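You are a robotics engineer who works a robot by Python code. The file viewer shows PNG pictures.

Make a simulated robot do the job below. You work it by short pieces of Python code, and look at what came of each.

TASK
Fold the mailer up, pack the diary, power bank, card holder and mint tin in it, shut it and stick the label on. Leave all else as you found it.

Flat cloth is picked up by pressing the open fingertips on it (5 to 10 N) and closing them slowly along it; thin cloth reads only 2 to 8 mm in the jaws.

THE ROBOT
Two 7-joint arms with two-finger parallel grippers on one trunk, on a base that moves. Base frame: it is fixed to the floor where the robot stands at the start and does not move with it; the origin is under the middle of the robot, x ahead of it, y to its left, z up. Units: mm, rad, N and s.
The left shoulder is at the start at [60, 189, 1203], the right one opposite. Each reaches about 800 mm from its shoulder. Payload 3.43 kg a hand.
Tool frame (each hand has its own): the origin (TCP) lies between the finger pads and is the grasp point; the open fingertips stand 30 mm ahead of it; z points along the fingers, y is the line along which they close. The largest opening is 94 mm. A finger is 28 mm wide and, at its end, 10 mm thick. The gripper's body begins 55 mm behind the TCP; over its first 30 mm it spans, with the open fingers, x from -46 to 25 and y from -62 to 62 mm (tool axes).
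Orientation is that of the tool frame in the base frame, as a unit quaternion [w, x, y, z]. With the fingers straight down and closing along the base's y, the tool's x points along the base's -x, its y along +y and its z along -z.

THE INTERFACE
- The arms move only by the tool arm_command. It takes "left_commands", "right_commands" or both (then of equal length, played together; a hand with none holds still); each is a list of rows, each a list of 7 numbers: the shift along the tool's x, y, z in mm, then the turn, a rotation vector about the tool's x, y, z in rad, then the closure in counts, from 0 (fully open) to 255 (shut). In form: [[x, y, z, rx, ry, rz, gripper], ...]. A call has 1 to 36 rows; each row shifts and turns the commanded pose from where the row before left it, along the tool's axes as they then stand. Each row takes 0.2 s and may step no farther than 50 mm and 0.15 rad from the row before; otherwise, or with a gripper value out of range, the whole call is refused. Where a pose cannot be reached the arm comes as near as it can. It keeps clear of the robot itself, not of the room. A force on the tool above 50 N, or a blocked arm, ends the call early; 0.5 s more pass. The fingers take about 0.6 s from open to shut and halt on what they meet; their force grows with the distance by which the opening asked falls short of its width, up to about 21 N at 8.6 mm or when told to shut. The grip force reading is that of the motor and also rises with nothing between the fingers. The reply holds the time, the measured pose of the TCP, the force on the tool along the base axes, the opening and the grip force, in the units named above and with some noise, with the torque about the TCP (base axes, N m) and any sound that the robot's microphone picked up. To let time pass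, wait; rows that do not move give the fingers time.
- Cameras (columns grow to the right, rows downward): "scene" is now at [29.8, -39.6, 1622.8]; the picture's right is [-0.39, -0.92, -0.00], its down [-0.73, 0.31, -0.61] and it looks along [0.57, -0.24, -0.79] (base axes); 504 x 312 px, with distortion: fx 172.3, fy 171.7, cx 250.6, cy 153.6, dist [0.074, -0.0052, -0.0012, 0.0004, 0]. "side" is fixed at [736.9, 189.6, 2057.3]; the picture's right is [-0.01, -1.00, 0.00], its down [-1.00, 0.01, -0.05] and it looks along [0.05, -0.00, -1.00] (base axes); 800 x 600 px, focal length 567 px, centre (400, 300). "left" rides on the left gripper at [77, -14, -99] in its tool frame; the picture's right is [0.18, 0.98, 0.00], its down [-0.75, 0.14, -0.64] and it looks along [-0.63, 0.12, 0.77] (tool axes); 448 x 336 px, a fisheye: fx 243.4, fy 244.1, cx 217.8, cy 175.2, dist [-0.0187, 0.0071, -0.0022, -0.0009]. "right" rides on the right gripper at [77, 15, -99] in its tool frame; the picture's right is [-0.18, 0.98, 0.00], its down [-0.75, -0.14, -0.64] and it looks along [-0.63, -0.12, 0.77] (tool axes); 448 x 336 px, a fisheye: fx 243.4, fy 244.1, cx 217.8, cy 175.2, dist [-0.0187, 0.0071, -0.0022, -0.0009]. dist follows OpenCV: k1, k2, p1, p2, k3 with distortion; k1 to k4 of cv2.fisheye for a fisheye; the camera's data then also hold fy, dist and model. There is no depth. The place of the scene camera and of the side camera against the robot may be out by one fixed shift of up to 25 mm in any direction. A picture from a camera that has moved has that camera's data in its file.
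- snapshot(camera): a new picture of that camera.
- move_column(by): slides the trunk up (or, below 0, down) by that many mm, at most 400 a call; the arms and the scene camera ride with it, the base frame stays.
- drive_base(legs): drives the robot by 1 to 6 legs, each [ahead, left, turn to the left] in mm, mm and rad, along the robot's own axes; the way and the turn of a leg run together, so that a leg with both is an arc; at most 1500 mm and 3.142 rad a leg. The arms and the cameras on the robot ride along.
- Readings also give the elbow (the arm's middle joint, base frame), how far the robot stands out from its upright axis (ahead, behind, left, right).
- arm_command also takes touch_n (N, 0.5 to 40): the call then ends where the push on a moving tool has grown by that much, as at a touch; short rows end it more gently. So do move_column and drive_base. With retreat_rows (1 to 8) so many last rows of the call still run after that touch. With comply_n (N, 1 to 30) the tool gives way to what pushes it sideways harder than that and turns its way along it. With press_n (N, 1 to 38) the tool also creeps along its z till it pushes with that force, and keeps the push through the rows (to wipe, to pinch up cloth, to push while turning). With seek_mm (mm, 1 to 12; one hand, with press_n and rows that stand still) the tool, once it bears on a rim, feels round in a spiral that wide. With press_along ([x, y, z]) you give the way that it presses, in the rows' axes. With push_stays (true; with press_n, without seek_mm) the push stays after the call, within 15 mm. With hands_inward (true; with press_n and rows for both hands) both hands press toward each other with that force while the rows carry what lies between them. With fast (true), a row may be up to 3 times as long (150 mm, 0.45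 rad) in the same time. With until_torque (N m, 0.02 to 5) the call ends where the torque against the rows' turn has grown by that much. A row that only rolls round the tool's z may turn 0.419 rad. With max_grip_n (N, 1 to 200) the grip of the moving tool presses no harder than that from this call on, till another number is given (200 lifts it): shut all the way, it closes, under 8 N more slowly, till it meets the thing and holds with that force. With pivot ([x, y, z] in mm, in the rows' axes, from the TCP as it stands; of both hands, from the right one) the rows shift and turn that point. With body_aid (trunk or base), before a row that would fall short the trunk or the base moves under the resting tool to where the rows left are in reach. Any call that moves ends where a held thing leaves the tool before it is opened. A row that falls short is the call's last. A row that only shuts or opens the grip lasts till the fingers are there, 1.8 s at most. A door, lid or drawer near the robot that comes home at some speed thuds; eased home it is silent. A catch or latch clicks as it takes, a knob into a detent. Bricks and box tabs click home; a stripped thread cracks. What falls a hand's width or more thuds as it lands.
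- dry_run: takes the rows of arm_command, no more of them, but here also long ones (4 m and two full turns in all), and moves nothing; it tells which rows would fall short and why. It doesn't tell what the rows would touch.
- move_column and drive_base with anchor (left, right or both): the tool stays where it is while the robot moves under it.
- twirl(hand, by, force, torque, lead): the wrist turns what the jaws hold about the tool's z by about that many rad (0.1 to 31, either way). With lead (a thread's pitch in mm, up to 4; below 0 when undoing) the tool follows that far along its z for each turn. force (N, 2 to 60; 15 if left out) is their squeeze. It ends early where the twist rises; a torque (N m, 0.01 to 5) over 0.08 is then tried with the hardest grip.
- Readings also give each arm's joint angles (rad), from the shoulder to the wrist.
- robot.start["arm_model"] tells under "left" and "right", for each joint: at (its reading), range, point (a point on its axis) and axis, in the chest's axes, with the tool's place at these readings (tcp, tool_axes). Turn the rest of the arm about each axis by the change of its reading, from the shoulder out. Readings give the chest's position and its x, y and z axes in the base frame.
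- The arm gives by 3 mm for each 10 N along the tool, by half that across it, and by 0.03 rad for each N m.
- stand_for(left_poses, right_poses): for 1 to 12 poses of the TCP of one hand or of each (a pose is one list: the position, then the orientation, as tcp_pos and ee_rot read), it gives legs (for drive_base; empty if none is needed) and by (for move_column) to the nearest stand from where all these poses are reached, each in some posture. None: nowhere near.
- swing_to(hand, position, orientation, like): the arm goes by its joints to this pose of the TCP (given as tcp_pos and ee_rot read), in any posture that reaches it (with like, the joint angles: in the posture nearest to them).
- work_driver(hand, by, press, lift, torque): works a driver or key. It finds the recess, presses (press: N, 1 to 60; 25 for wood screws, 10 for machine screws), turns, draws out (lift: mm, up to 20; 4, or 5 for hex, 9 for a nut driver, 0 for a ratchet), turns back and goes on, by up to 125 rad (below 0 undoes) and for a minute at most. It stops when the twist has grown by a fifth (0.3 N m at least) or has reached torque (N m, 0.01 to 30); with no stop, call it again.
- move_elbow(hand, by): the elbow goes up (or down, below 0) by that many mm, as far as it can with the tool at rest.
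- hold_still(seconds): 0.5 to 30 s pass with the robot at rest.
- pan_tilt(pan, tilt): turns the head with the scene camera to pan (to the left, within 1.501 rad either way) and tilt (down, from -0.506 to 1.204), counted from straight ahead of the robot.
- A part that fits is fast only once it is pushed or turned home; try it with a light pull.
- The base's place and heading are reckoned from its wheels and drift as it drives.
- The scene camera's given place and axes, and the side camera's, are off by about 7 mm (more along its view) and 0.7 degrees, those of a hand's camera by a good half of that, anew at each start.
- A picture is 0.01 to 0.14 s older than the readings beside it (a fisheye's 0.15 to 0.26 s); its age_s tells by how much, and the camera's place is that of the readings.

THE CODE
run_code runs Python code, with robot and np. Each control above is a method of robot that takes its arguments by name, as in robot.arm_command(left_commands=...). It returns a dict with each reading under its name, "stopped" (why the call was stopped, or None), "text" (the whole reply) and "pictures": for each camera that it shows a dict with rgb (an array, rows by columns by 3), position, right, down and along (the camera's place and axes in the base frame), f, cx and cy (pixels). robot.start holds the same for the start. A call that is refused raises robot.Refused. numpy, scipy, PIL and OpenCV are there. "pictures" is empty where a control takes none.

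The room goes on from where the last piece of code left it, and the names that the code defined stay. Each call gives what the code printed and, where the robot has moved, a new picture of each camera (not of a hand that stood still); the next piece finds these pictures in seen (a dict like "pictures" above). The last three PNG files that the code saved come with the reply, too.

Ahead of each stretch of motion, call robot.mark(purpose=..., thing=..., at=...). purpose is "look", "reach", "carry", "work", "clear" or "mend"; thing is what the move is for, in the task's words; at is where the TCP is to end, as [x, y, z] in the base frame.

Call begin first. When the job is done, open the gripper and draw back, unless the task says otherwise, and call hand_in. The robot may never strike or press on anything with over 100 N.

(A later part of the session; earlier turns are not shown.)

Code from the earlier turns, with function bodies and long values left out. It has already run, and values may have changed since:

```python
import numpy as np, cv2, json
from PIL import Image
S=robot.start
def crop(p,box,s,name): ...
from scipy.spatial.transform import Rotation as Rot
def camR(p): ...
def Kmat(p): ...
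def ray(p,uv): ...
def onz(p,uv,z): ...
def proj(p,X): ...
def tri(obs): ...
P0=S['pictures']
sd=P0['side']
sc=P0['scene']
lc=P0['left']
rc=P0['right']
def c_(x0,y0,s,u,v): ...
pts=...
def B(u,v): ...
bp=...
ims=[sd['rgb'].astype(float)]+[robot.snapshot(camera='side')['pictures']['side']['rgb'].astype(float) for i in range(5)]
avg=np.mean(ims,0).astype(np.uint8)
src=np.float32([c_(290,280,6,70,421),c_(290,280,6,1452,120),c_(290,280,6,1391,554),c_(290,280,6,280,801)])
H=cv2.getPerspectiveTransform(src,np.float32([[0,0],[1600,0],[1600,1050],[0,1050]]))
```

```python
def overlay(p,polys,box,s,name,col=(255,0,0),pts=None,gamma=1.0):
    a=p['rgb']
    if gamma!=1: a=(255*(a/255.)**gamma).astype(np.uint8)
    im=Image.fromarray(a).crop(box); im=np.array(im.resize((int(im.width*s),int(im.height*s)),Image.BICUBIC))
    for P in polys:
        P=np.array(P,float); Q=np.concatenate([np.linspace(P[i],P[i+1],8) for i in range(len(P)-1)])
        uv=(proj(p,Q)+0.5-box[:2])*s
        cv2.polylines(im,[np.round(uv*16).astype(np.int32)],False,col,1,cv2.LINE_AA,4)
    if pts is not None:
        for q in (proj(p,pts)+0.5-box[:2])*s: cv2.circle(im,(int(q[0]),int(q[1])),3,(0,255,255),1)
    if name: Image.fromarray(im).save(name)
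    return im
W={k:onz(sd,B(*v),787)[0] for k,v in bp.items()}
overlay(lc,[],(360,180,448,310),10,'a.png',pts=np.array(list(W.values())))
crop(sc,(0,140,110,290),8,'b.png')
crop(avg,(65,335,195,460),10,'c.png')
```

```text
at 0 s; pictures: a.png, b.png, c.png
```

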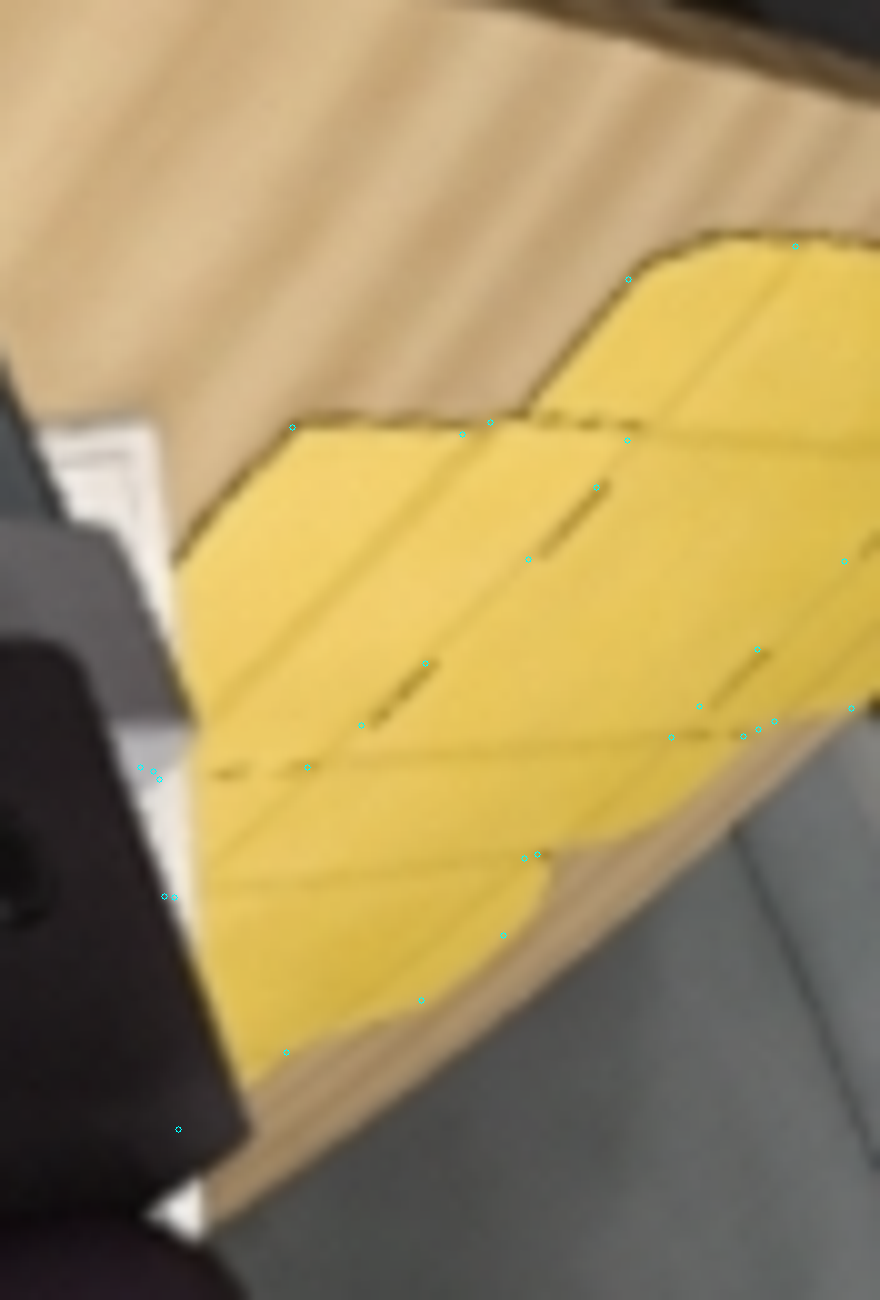

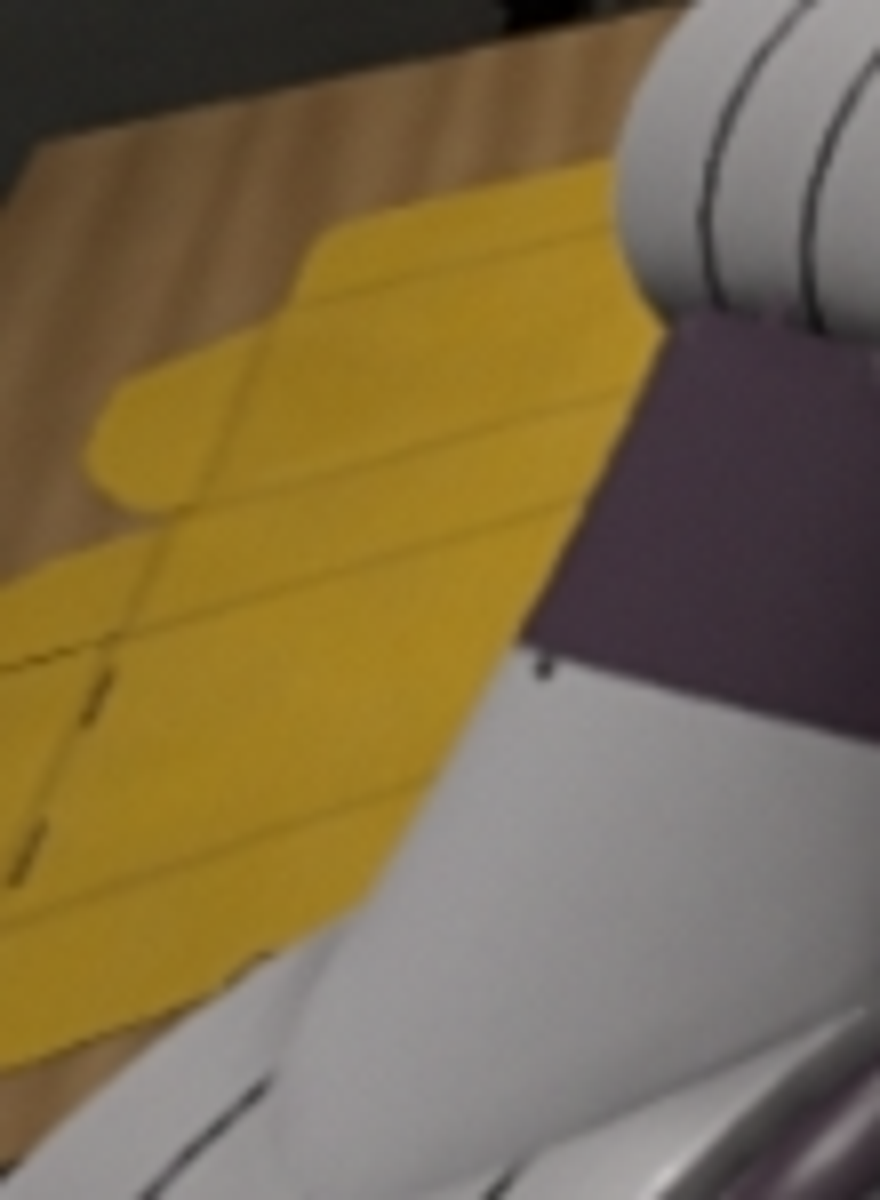

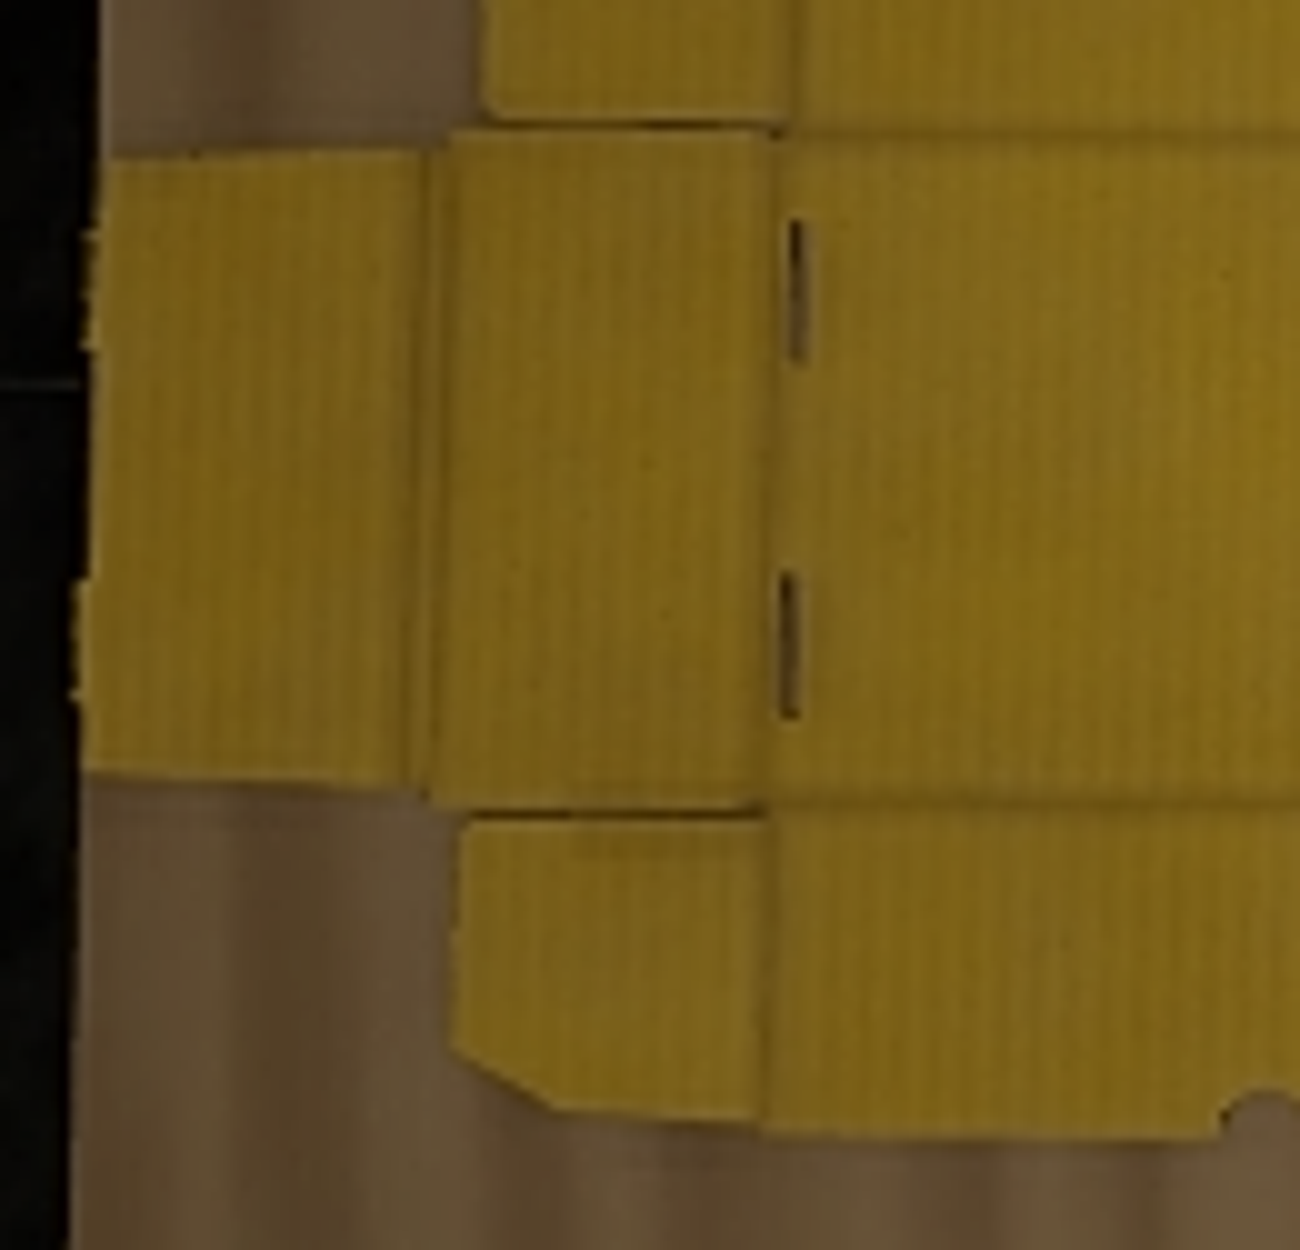

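```python
crop(avg,(390,470,790,600),4,'a.png')
a=(255*(avg/255.)**0.5).astype(np.uint8); Image.fromarray(a).resize((1600,1200),Image.BICUBIC).save('b.png')
AM=S['arm_model']
def fk(h,q,full=False):
    m=AM[h];R=np.eye(3);t=np.zeros(3);pts=[];ax=[]
    for i in range(7):
        a=np.array(m['axis'][i]);a=a/np.linalg.norm(a);p=np.array(m['point'][i])
        pts.append(R@p+t);ax.append(R@a)
        Ri=Rot.from_rotvec(a*(q[i]-m['at'][i])).as_matrix()
        t=R@(p-Ri@p)+t;R=R@Ri
    P=R@np.array(m['tcp'])+t;Rt=R@np.array(m['tool_axes']).T
    return (P,Rt,np.array(pts),np.array(ax)) if full else (P,Rt)
def q2R(q): return Rot.from_quat([q[1],q[2],q[3],q[0]]).as_matrix()
def R2q(R):
    q=Rot.from_matrix(R).as_quat(); return [float(q[3]),float(q[0]),float(q[1]),float(q[2])]
print(fk('left',S['left_joint angles']))
print(tri([(sd,(468,487)),(lc,(270,6))]))
import os; print(os.cpu_count())
```

```text
(array([ 345.5,  -42.7, -241.2]), array([[-1., -0.,  0.],
       [-0.,  1., -0.],
       [-0., -0., -1.]]))
(array([273.7,  31.3, 474.3]), [39.7, 39.7])
2
at 0 s; pictures: a.png, b.png
```

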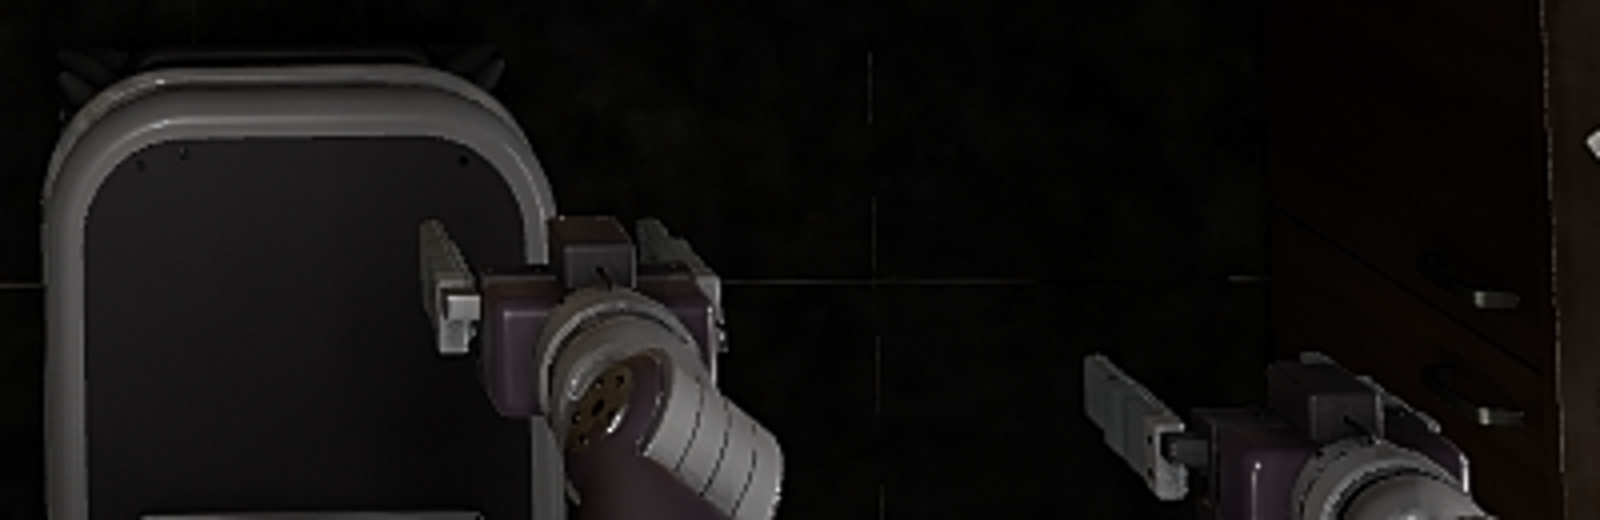

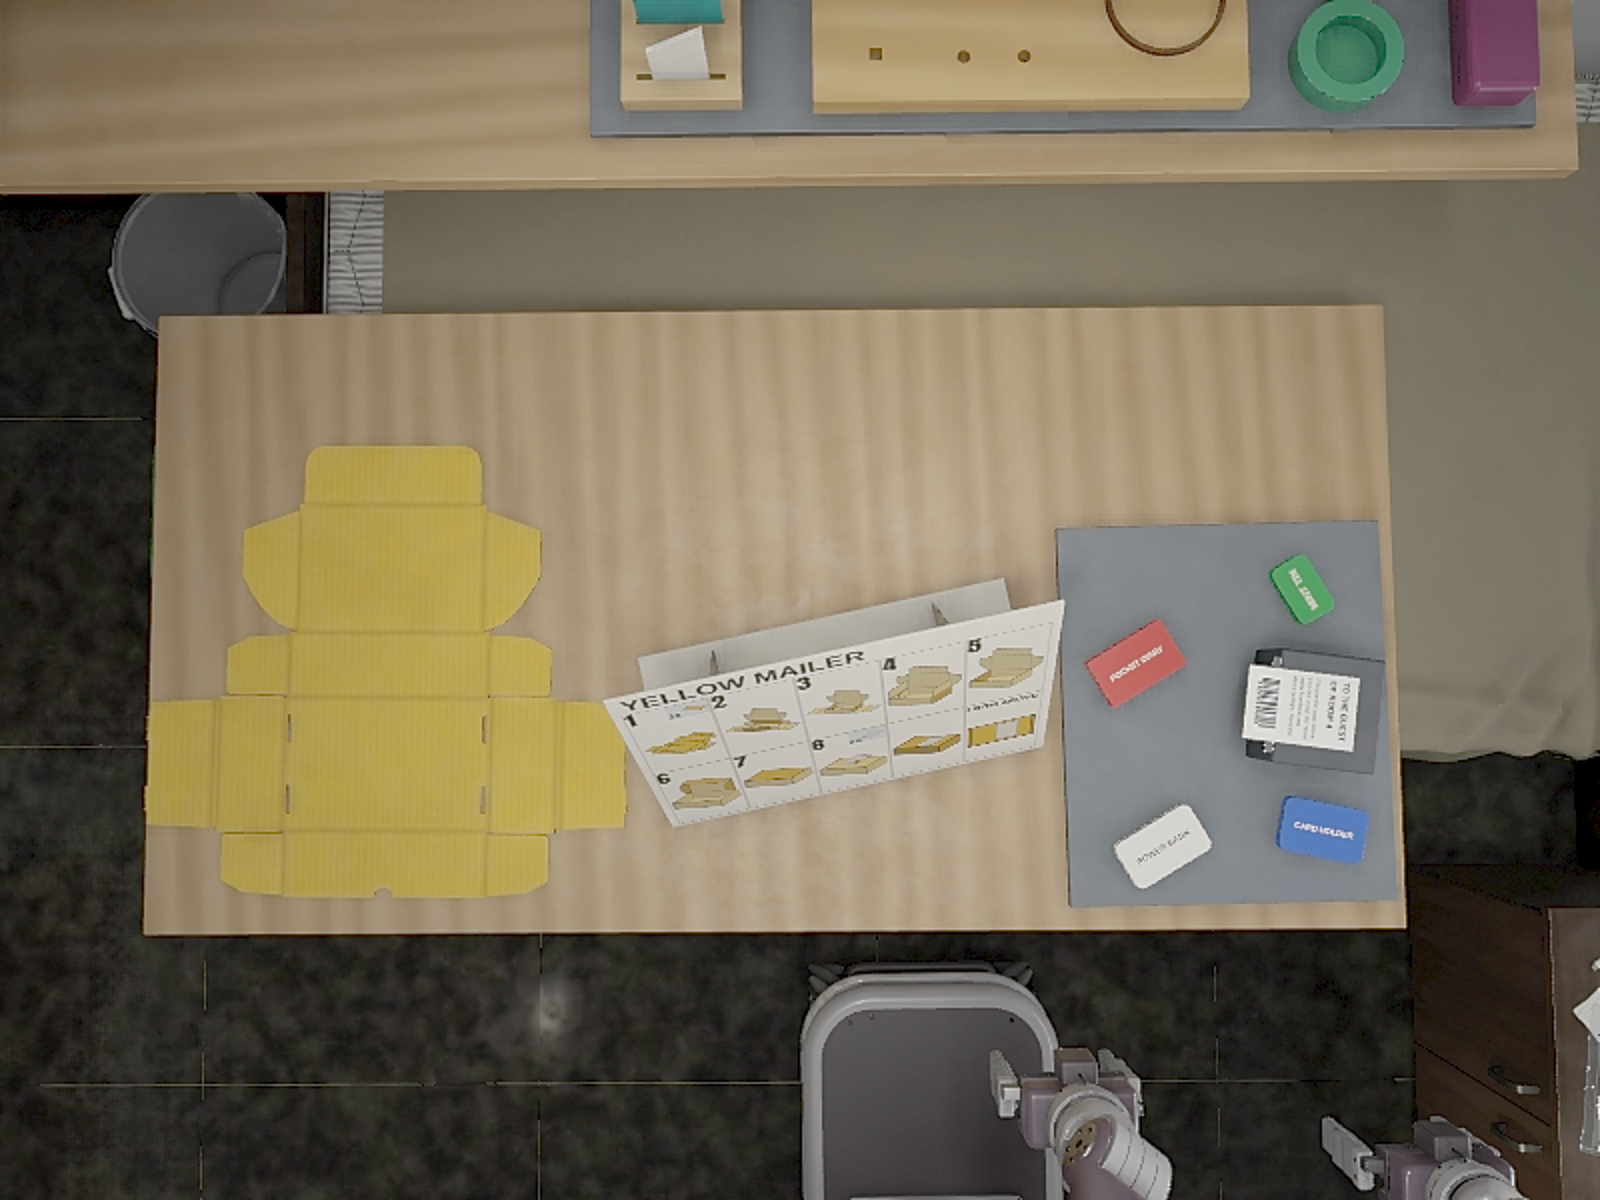

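```python
R0=np.diag([-1.,1,-1]); rad=np.radians
def Rz(a): return Rot.from_rotvec([0,0,rad(a)]).as_matrix()
def Ry(a): return Rot.from_rotvec([0,rad(a),0]).as_matrix()
def Rx(a): return Rot.from_rotvec([rad(a),0,0]).as_matrix()
def ori(az=0,tilt=0,yaw=0):
    "fingers lean by tilt so that they point toward azimuth az; yaw: turn of the upright hand"
    return Rz(az)@Ry(-tilt)@Rz(-az)@Rz(yaw)@R0
def ik(h,P,R,q0,it=60):
    lim=np.array(AM[h]['range']);q=np.array(q0,float)
    for i in range(it):
        p,Rt,pts,ax=fk(h,q,True)
        e=np.r_[(P-p)/300,Rot.from_matrix(R@Rt.T).as_rotvec()]
        if np.linalg.norm(e)<1e-3: break
        J=np.r_[np.cross(ax,p-pts).T/300,ax.T]
        m=np.minimum(q-lim[:,0],lim[:,1]-q); w=np.clip(m/0.3,0.02,1)
        dq=w*(J.T@np.linalg.solve((J*w)@J.T+1e-3*np.eye(6),e))
        dq*=min(1,0.3/np.abs(dq).max()); q=np.clip(q+dq,lim[:,0]+.01,lim[:,1]-.01)
    return q,np.linalg.norm(e[:3])*300,np.linalg.norm(e[3:])
def interp(poses,step=25,ang=0.12):
    out=[]
    for (p0,r0),(p1,r1) in zip(poses[:-1],poses[1:]):
        rv=Rot.from_matrix(r0.T@r1).as_rotvec();n=max(1,int(np.ceil(max(np.linalg.norm(p1-p0)/step,np.linalg.norm(rv)/ang))))
        out+=[(p0+(p1-p0)*k/n,r0@Rot.from_rotvec(rv*k/n).as_matrix()) for k in range(1,n+1)]
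    return out
def simreach(h,chest,tips,q0=None,verbose=True):
    q=np.array(q0 if q0 is not None else S[h+'_joint angles']);cur=fk(h,q)
    for name,t,R in tips:
        P=np.array(t,float)-30*R[:,2]-chest;worst=0
        for p,r in interp([cur,(P,R)]):
            q,e,a=ik(h,p,r,q);worst=max(worst,e+300*a)
        cur=(P,R)
        if verbose: print('%-10s'%name,np.round(np.degrees(q)),'err %.0f %.2f worst %.0f'%(e,a,worst))
    return q
xf=473;xb=xf+148;yc=797
for chest in ([60,780,1050],[100,780,1050],[100,780,1120]):
    print(chest);chest=np.array(chest,float)
    simreach('left',chest,[('wing0',(xb+150,935,750),ori(-55,55,0)),('wing45',(xb+120,915,870),ori(-65,55,0)),('wing90',(xb+14,910,920),ori(-80,55,0)),('wing115',(xb-55,910,910),ori(-90,55,0)),
      ('ear',(xb+14,960,810),ori(-90,45,0)),('front0',(xf-55,860,760),ori(-20,40,-20)),('front1',(xf+10,860,830),ori(-20,40,-20)),('side0',(xf+74,1040,760),ori(-90,45,0)),('side1',(xf+74,900,920),ori(-90,10,0)),('side2',(xf+74,905,795),ori(0,0,0))])
    simreach('right',chest,[('H0',(625,620,787),ori(0,35,0)),('H1',(540,765,787),ori(0,35,0)),('H2',(555,750,787),ori(0,0,0))])
print(onz(lc,(1128/3,295/3),25),onz(lc,(395/3,120/3),25),onz(rc,(657/3,192/3),25))
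```

```text
[60, 780, 1050]
wing0      [ 13.  86.  10.  28.  68.  54. -55.] err 0 0.00 worst 0
wing45     [ 12.  75. -12.  62.  65.  54. -50.] err 24 0.12 worst 61
wing90     [ 15.  59. -12.  87.  60.  54. -49.] err 54 0.28 worst 138
wing115    [ 17.  55. -12.  97.  55.  54. -50.] err 65 0.34 worst 166
ear        [ 17.  74. -12.  70.  45.  54. -41.] err 56 0.30 worst 158
front0     [ -17.  -17.   94.   99.  163.   33. -171.] err 24 0.15 worst 71
front1     [ -14.  -17.   79.  100.  163.   19. -171.] err 14 0.06 worst 77
side0      [ 29.  74. -12.  85.  43.  54. -58.] err 39 0.21 worst 101
side1      [ -4.  41. -17. 106.  13.  50.  -5.] err 0 0.00 worst 62
side2      [ -9.  54. -13. 106.  -0.  32.   9.] err 0 0.00 worst 0
H0         [ -4.  12.  73.  62.  58.  -3. -55.] err 0 0.00 worst 0
H1         [-31.   8.  70.  76.  75. -18. -48.] err 0 0.00 worst 0
H2         [ -20.   59.  -12.   96.  163.  -37. -159.] err 33 0.28 worst 117
[100, 780, 1050]
wing0      [ 14.  67.  37.  28.  73.  53. -64.] err 0 0.00 worst 0
wing45     [ 13.  68. -12.  79.  70.  54. -60.] err 14 0.07 worst 35
wing90     [ 17.  53. -12.  99.  61.  54. -56.] err 45 0.23 worst 115
wing115    [ 19.  50. -12. 108.  55.  54. -56.] err 55 0.28 worst 139
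ear        [ 18.  69. -12.  84.  47.  54. -49.] err 39 0.20 worst 130
front0     [ -21.  -17.   93.  110.  163.   41. -171.] err 46 0.24 worst 119
front1     [ -16.  -17.   75.  112.  163.   25. -171.] err 28 0.12 worst 105
side0      [ 31.  71. -12.  96.  43.  54. -65.] err 24 0.12 worst 62
side1      [ -4.  35. -17. 117.  14.  45.  -6.] err 0 0.00 worst 25
side2      [-10.  50. -13. 117.  -0.  26.  10.] err 0 0.00 worst 0
H0         [ -5.  -2.  88.  60.  62.  -3. -58.] err 0 0.00 worst 0
H1         [-35.  -5.  84.  74.  81. -19. -51.] err 0 0.00 worst 0
H2         [ -22.   54.  -12.  108.  163.  -30. -156.] err 27 0.27 worst 108
[100, 780, 1120]
wing0      [ 14.  86.  29.  16.  72.  53. -63.] err 0 0.00 worst 0
wing45     [ 13.  78. -12.  75.  73.  54. -66.] err 8 0.04 worst 21
wing90     [ 16.  63. -12.  97.  65.  54. -64.] err 33 0.17 worst 84
wing115    [ 18.  61. -12. 106.  59.  54. -64.] err 39 0.20 worst 98
ear        [ 18.  79. -12.  78.  49.  54. -52.] err 29 0.15 worst 90
front0     [ -22.    2.   94.   93.  163.   52. -171.] err 51 0.26 worst 129
front1     [ -16.  -17.   94.   92.  163.   29. -171.] err 13 0.10 worst 114
side0      [ 31.  82. -12.  88.  45.  54. -68.] err 15 0.08 worst 39
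side1      [ -4.  43. -15. 119.  18.  33. -11.] err 0 0.00 worst 0
side2      [-10.  60. -11. 114.  -0.  17.  10.] err 0 0.00 worst 0
H0         [  -3.    7.   94.   39.  163.    2. -163.] err 84 0.12 worst 121
H1         [-35.   7.  91.  60.  66. -21. -35.] err 0 0.00 worst 189
H2         [ -22.   65.  -12.  105.  163.  -22. -155.] err 18 0.25 worst 94
[[462.7 809.4  25. ]] [[ 456.  -394.5   25. ]] [[ 448.7 -390.2   25. ]]
at 0 s; pictures: none, as the robot has not moved
```

```python
LAST={}
def upd(r,show=True):
    global LAST
    LAST.update({k:v for k,v in r.items() if k not in('pictures','text')})
    if show:
        print('t',r.get('time'),'stopped:',r.get('stopped'))
        for h in('left','right'):
            if h+'_tcp_pos' in r:
                R=q2R(r[h+'_ee_rot']);P=np.array(r[h+'_tcp_pos'])
                print(h,'tip',P+30*R[:,2],'dir',np.round(R[:,2],2).tolist(),'F',r[h+'_force'],'T',r[h+'_wrist_torque'],'w',r[h+'_gripper_width'],'gf',r[h+'_grip_force'],'q',np.round(np.degrees(r[h+'_joint angles'])).astype(int).tolist())
        for l in r['text'].split('\n'):
            if not l.startswith(('left_','right_','time','trunk tr','stands out','chest axes','head pan','robot x','chest pos')): print('  >',l)
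    return r
upd(S,False)
robot.mark(purpose="reach",thing="mailer",at=[357,465,955])
r=upd(robot.drive_base(legs=[[80,830,0]]))
print(r['robot x, y, heading'],r['chest position'],r['pictures'].keys())
r=upd(robot.pan_tilt(pan=0,tilt=1.1),False)
```

```text
t 4.6 stopped: None
left tip [427.3 774.9 930. ] dir [-0.0, 0.0, -1.0] F [0.6, -0.5, -0.3] T [0.0, 0.02, 0.03] w 93.9 gf 0.2 q [-39, 33, 20, 105, 0, 22, 39]
right tip [360.  454.4 924.7] dir [-0.0, 0.0, -1.0] F [-0.7, -0.2, -0.1] T [0.01, 0.01, 0.03] w 93.8 gf 0.1 q [39, 19, 34, 117, 0, 10, -39]
[84.4, 818.7, 0.002] [82.0, 816.1, 1202.5] dict_keys([])
at 6 s; pictures: scene, right, left, side
```

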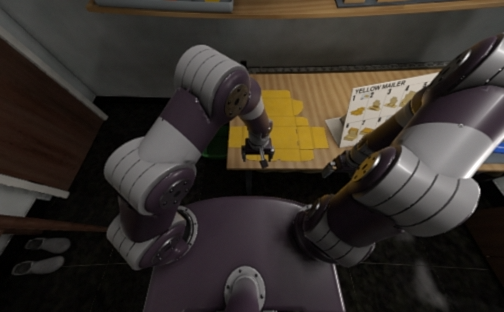

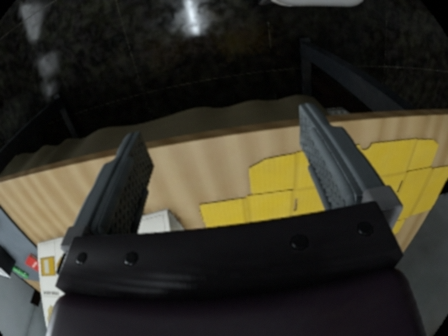

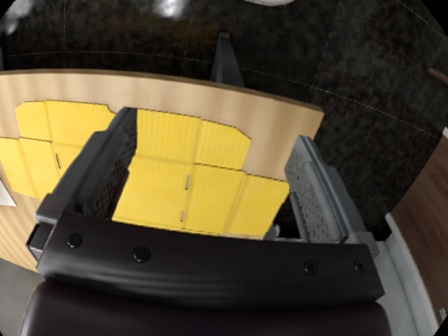

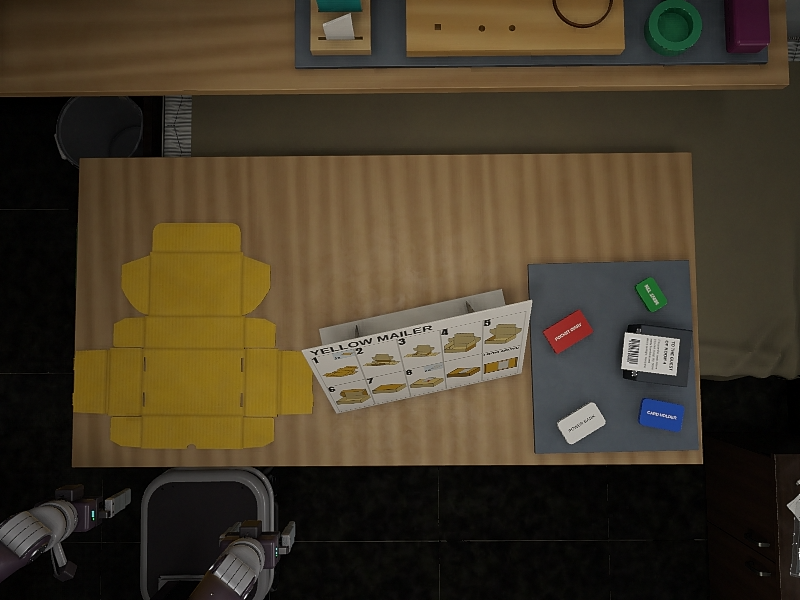

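```python
P1=dict(seen)
overlay(P1['left'],[],(0,20,340,250),4.5,'a.png',pts=np.array(list(W.values())))
overlay(P1['right'],[],(130,90,448,260),5,'b.png',pts=np.array(list(W.values())))
overlay(P1['scene'],[],(130,40,430,240),5,'c.png',pts=np.array(list(W.values())),gamma=0.6)
```

```text
at 6 s; pictures: a.png, b.png, c.png
```

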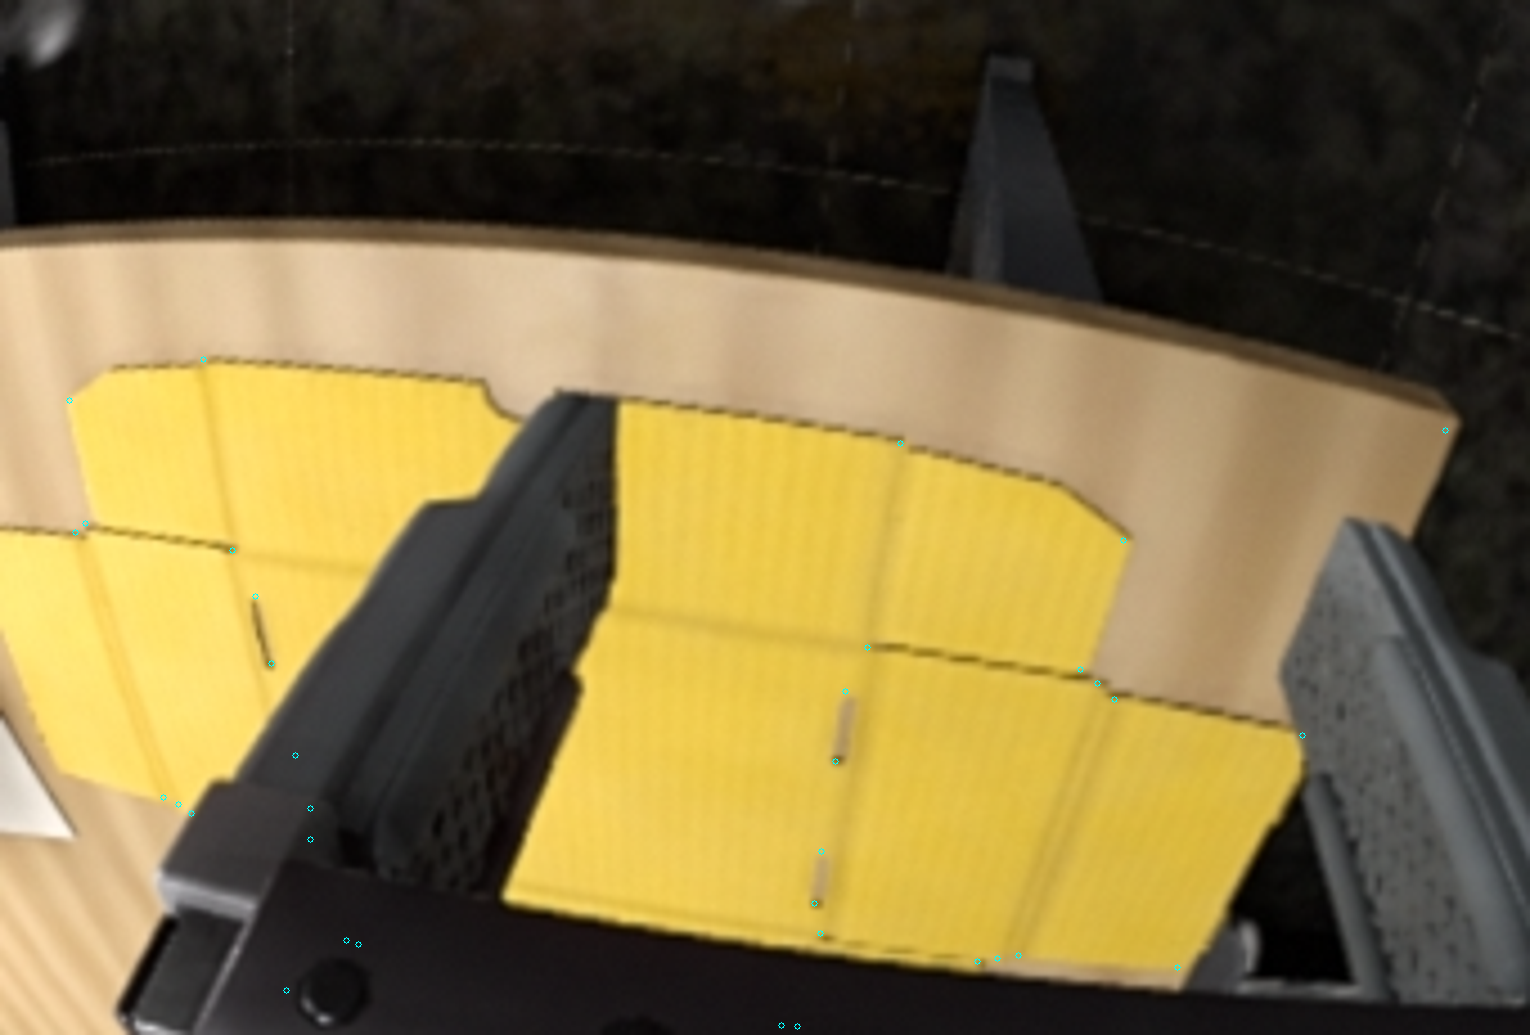

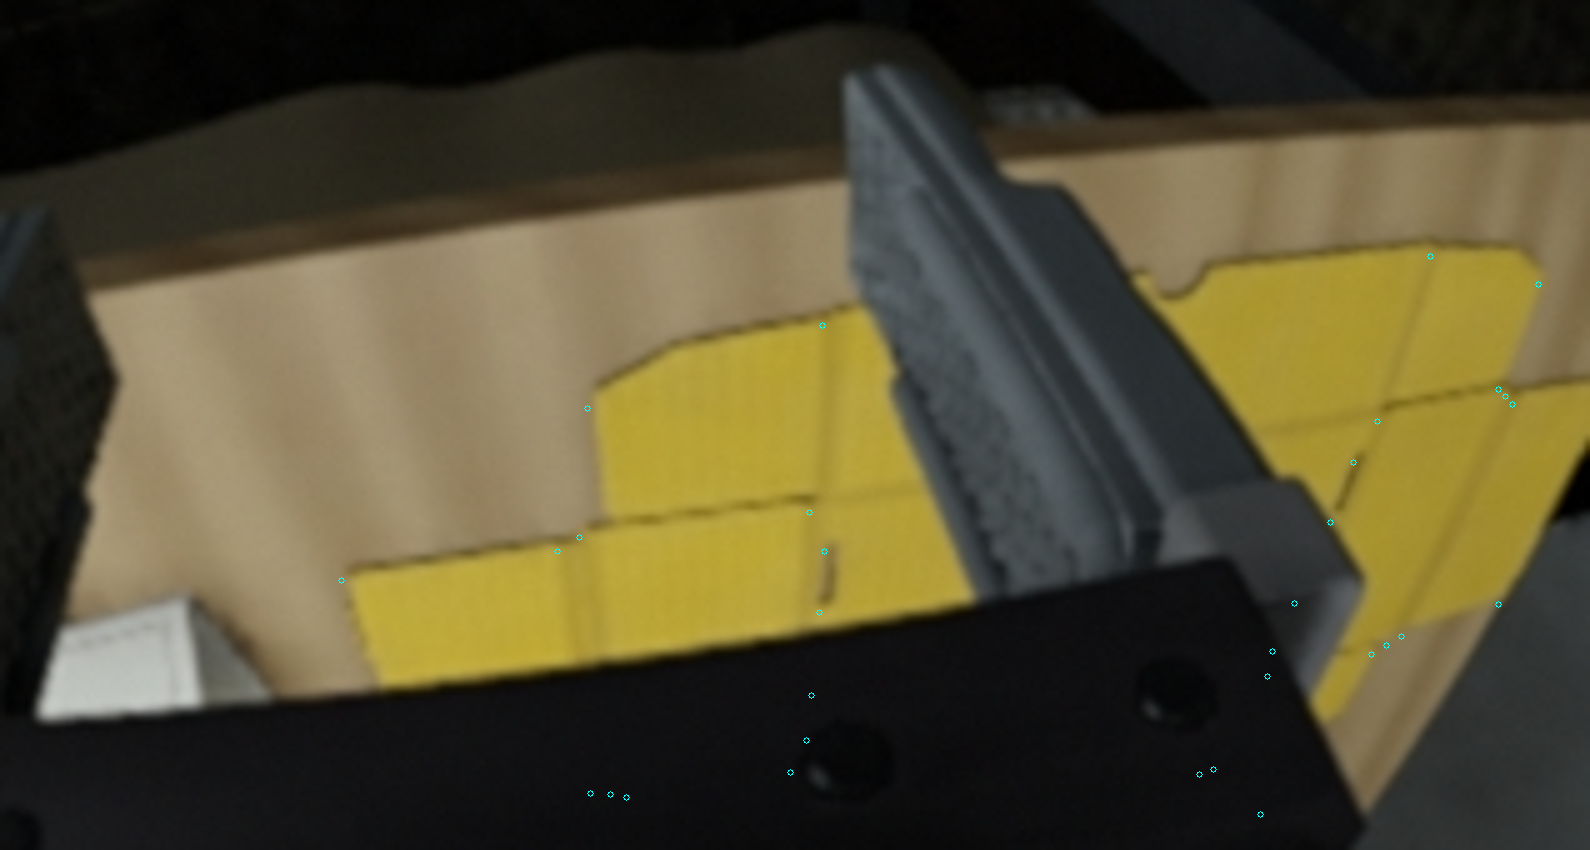

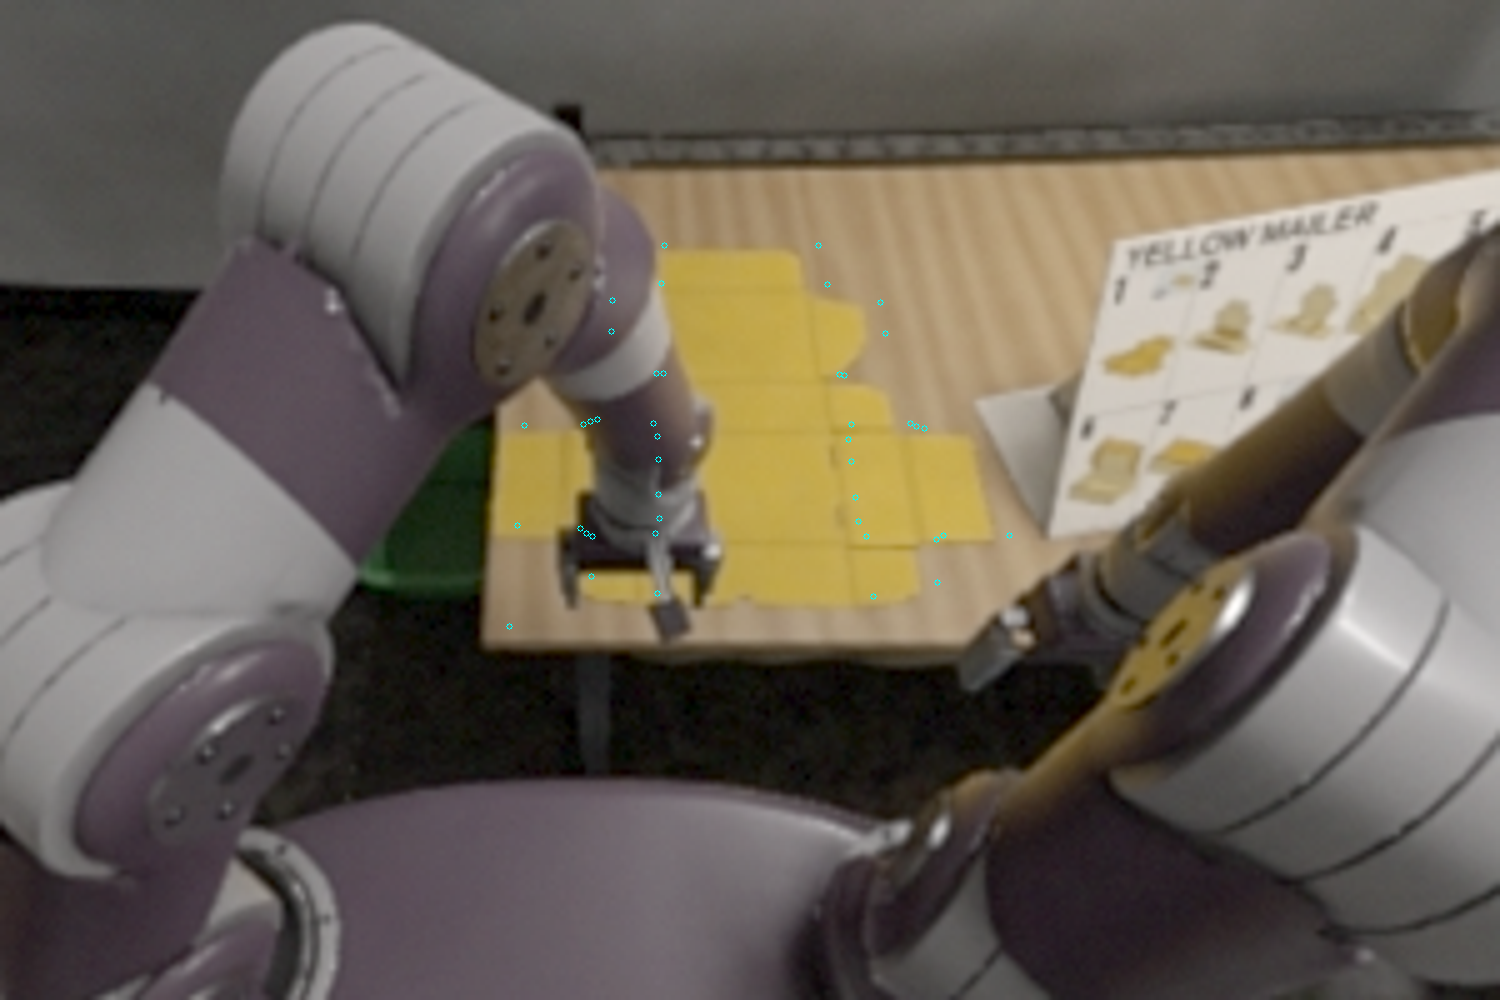

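```python
def rectify(p,O,e1,e2,r1,r2,s,name=None,grid=10,rgb=None,gamma=1):
    "picture columns run along e1 over r1, rows along e2 over r2"
    a=np.arange(r1[0],r1[1],1/s);b=np.arange(r2[0],r2[1],1/s);A,Bb=np.meshgrid(a,b)
    X=np.array(O)+A[...,None]*np.array(e1)+Bb[...,None]*np.array(e2)
    uv=proj(p,X.reshape(-1,3)).reshape(A.shape+(2,)).astype(np.float32)
    im=cv2.remap(p['rgb'] if rgb is None else rgb,uv[...,0],uv[...,1],cv2.INTER_CUBIC)
    if gamma!=1: im=(255*(im/255.)**gamma).astype(np.uint8)
    if grid:
        for g in range(int(np.ceil(r1[0]/grid))*grid,int(r1[1]),grid):
            for k in range(int(np.ceil(r2[0]/grid))*grid,int(r2[1]),grid):
                cv2.circle(im,(int(round((g-r1[0])*s)),int(round((k-r2[0])*s))),2 if g%50==0 and k%50==0 else 1,(0,0,255),-1)
            if g%50==0: cv2.putText(im,str(g),(int((g-r1[0])*s),14),0,0.5,(255,0,0),1)
        for k in range(int(np.ceil(r2[0]/50))*50,int(r2[1]),50): cv2.putText(im,str(k),(2,int((k-r2[0])*s)),0,0.5,(255,0,0),1)
    if name: Image.fromarray(im).save(name)
    return im
C0=np.array([632.1,651.75,787]);Rb=Rz(-0.85)
rectify(sd,C0,-Rb[:,1],-Rb[:,0],(-280,280),(-370,160),3,'a.png',rgb=avg,gamma=.6)
rectify(P1['left'],C0,-Rb[:,1],-Rb[:,0],(-280,0),(-100,160),5,'b.png',gamma=2)
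```

```text
at 6 s; pictures: a.png, b.png
```

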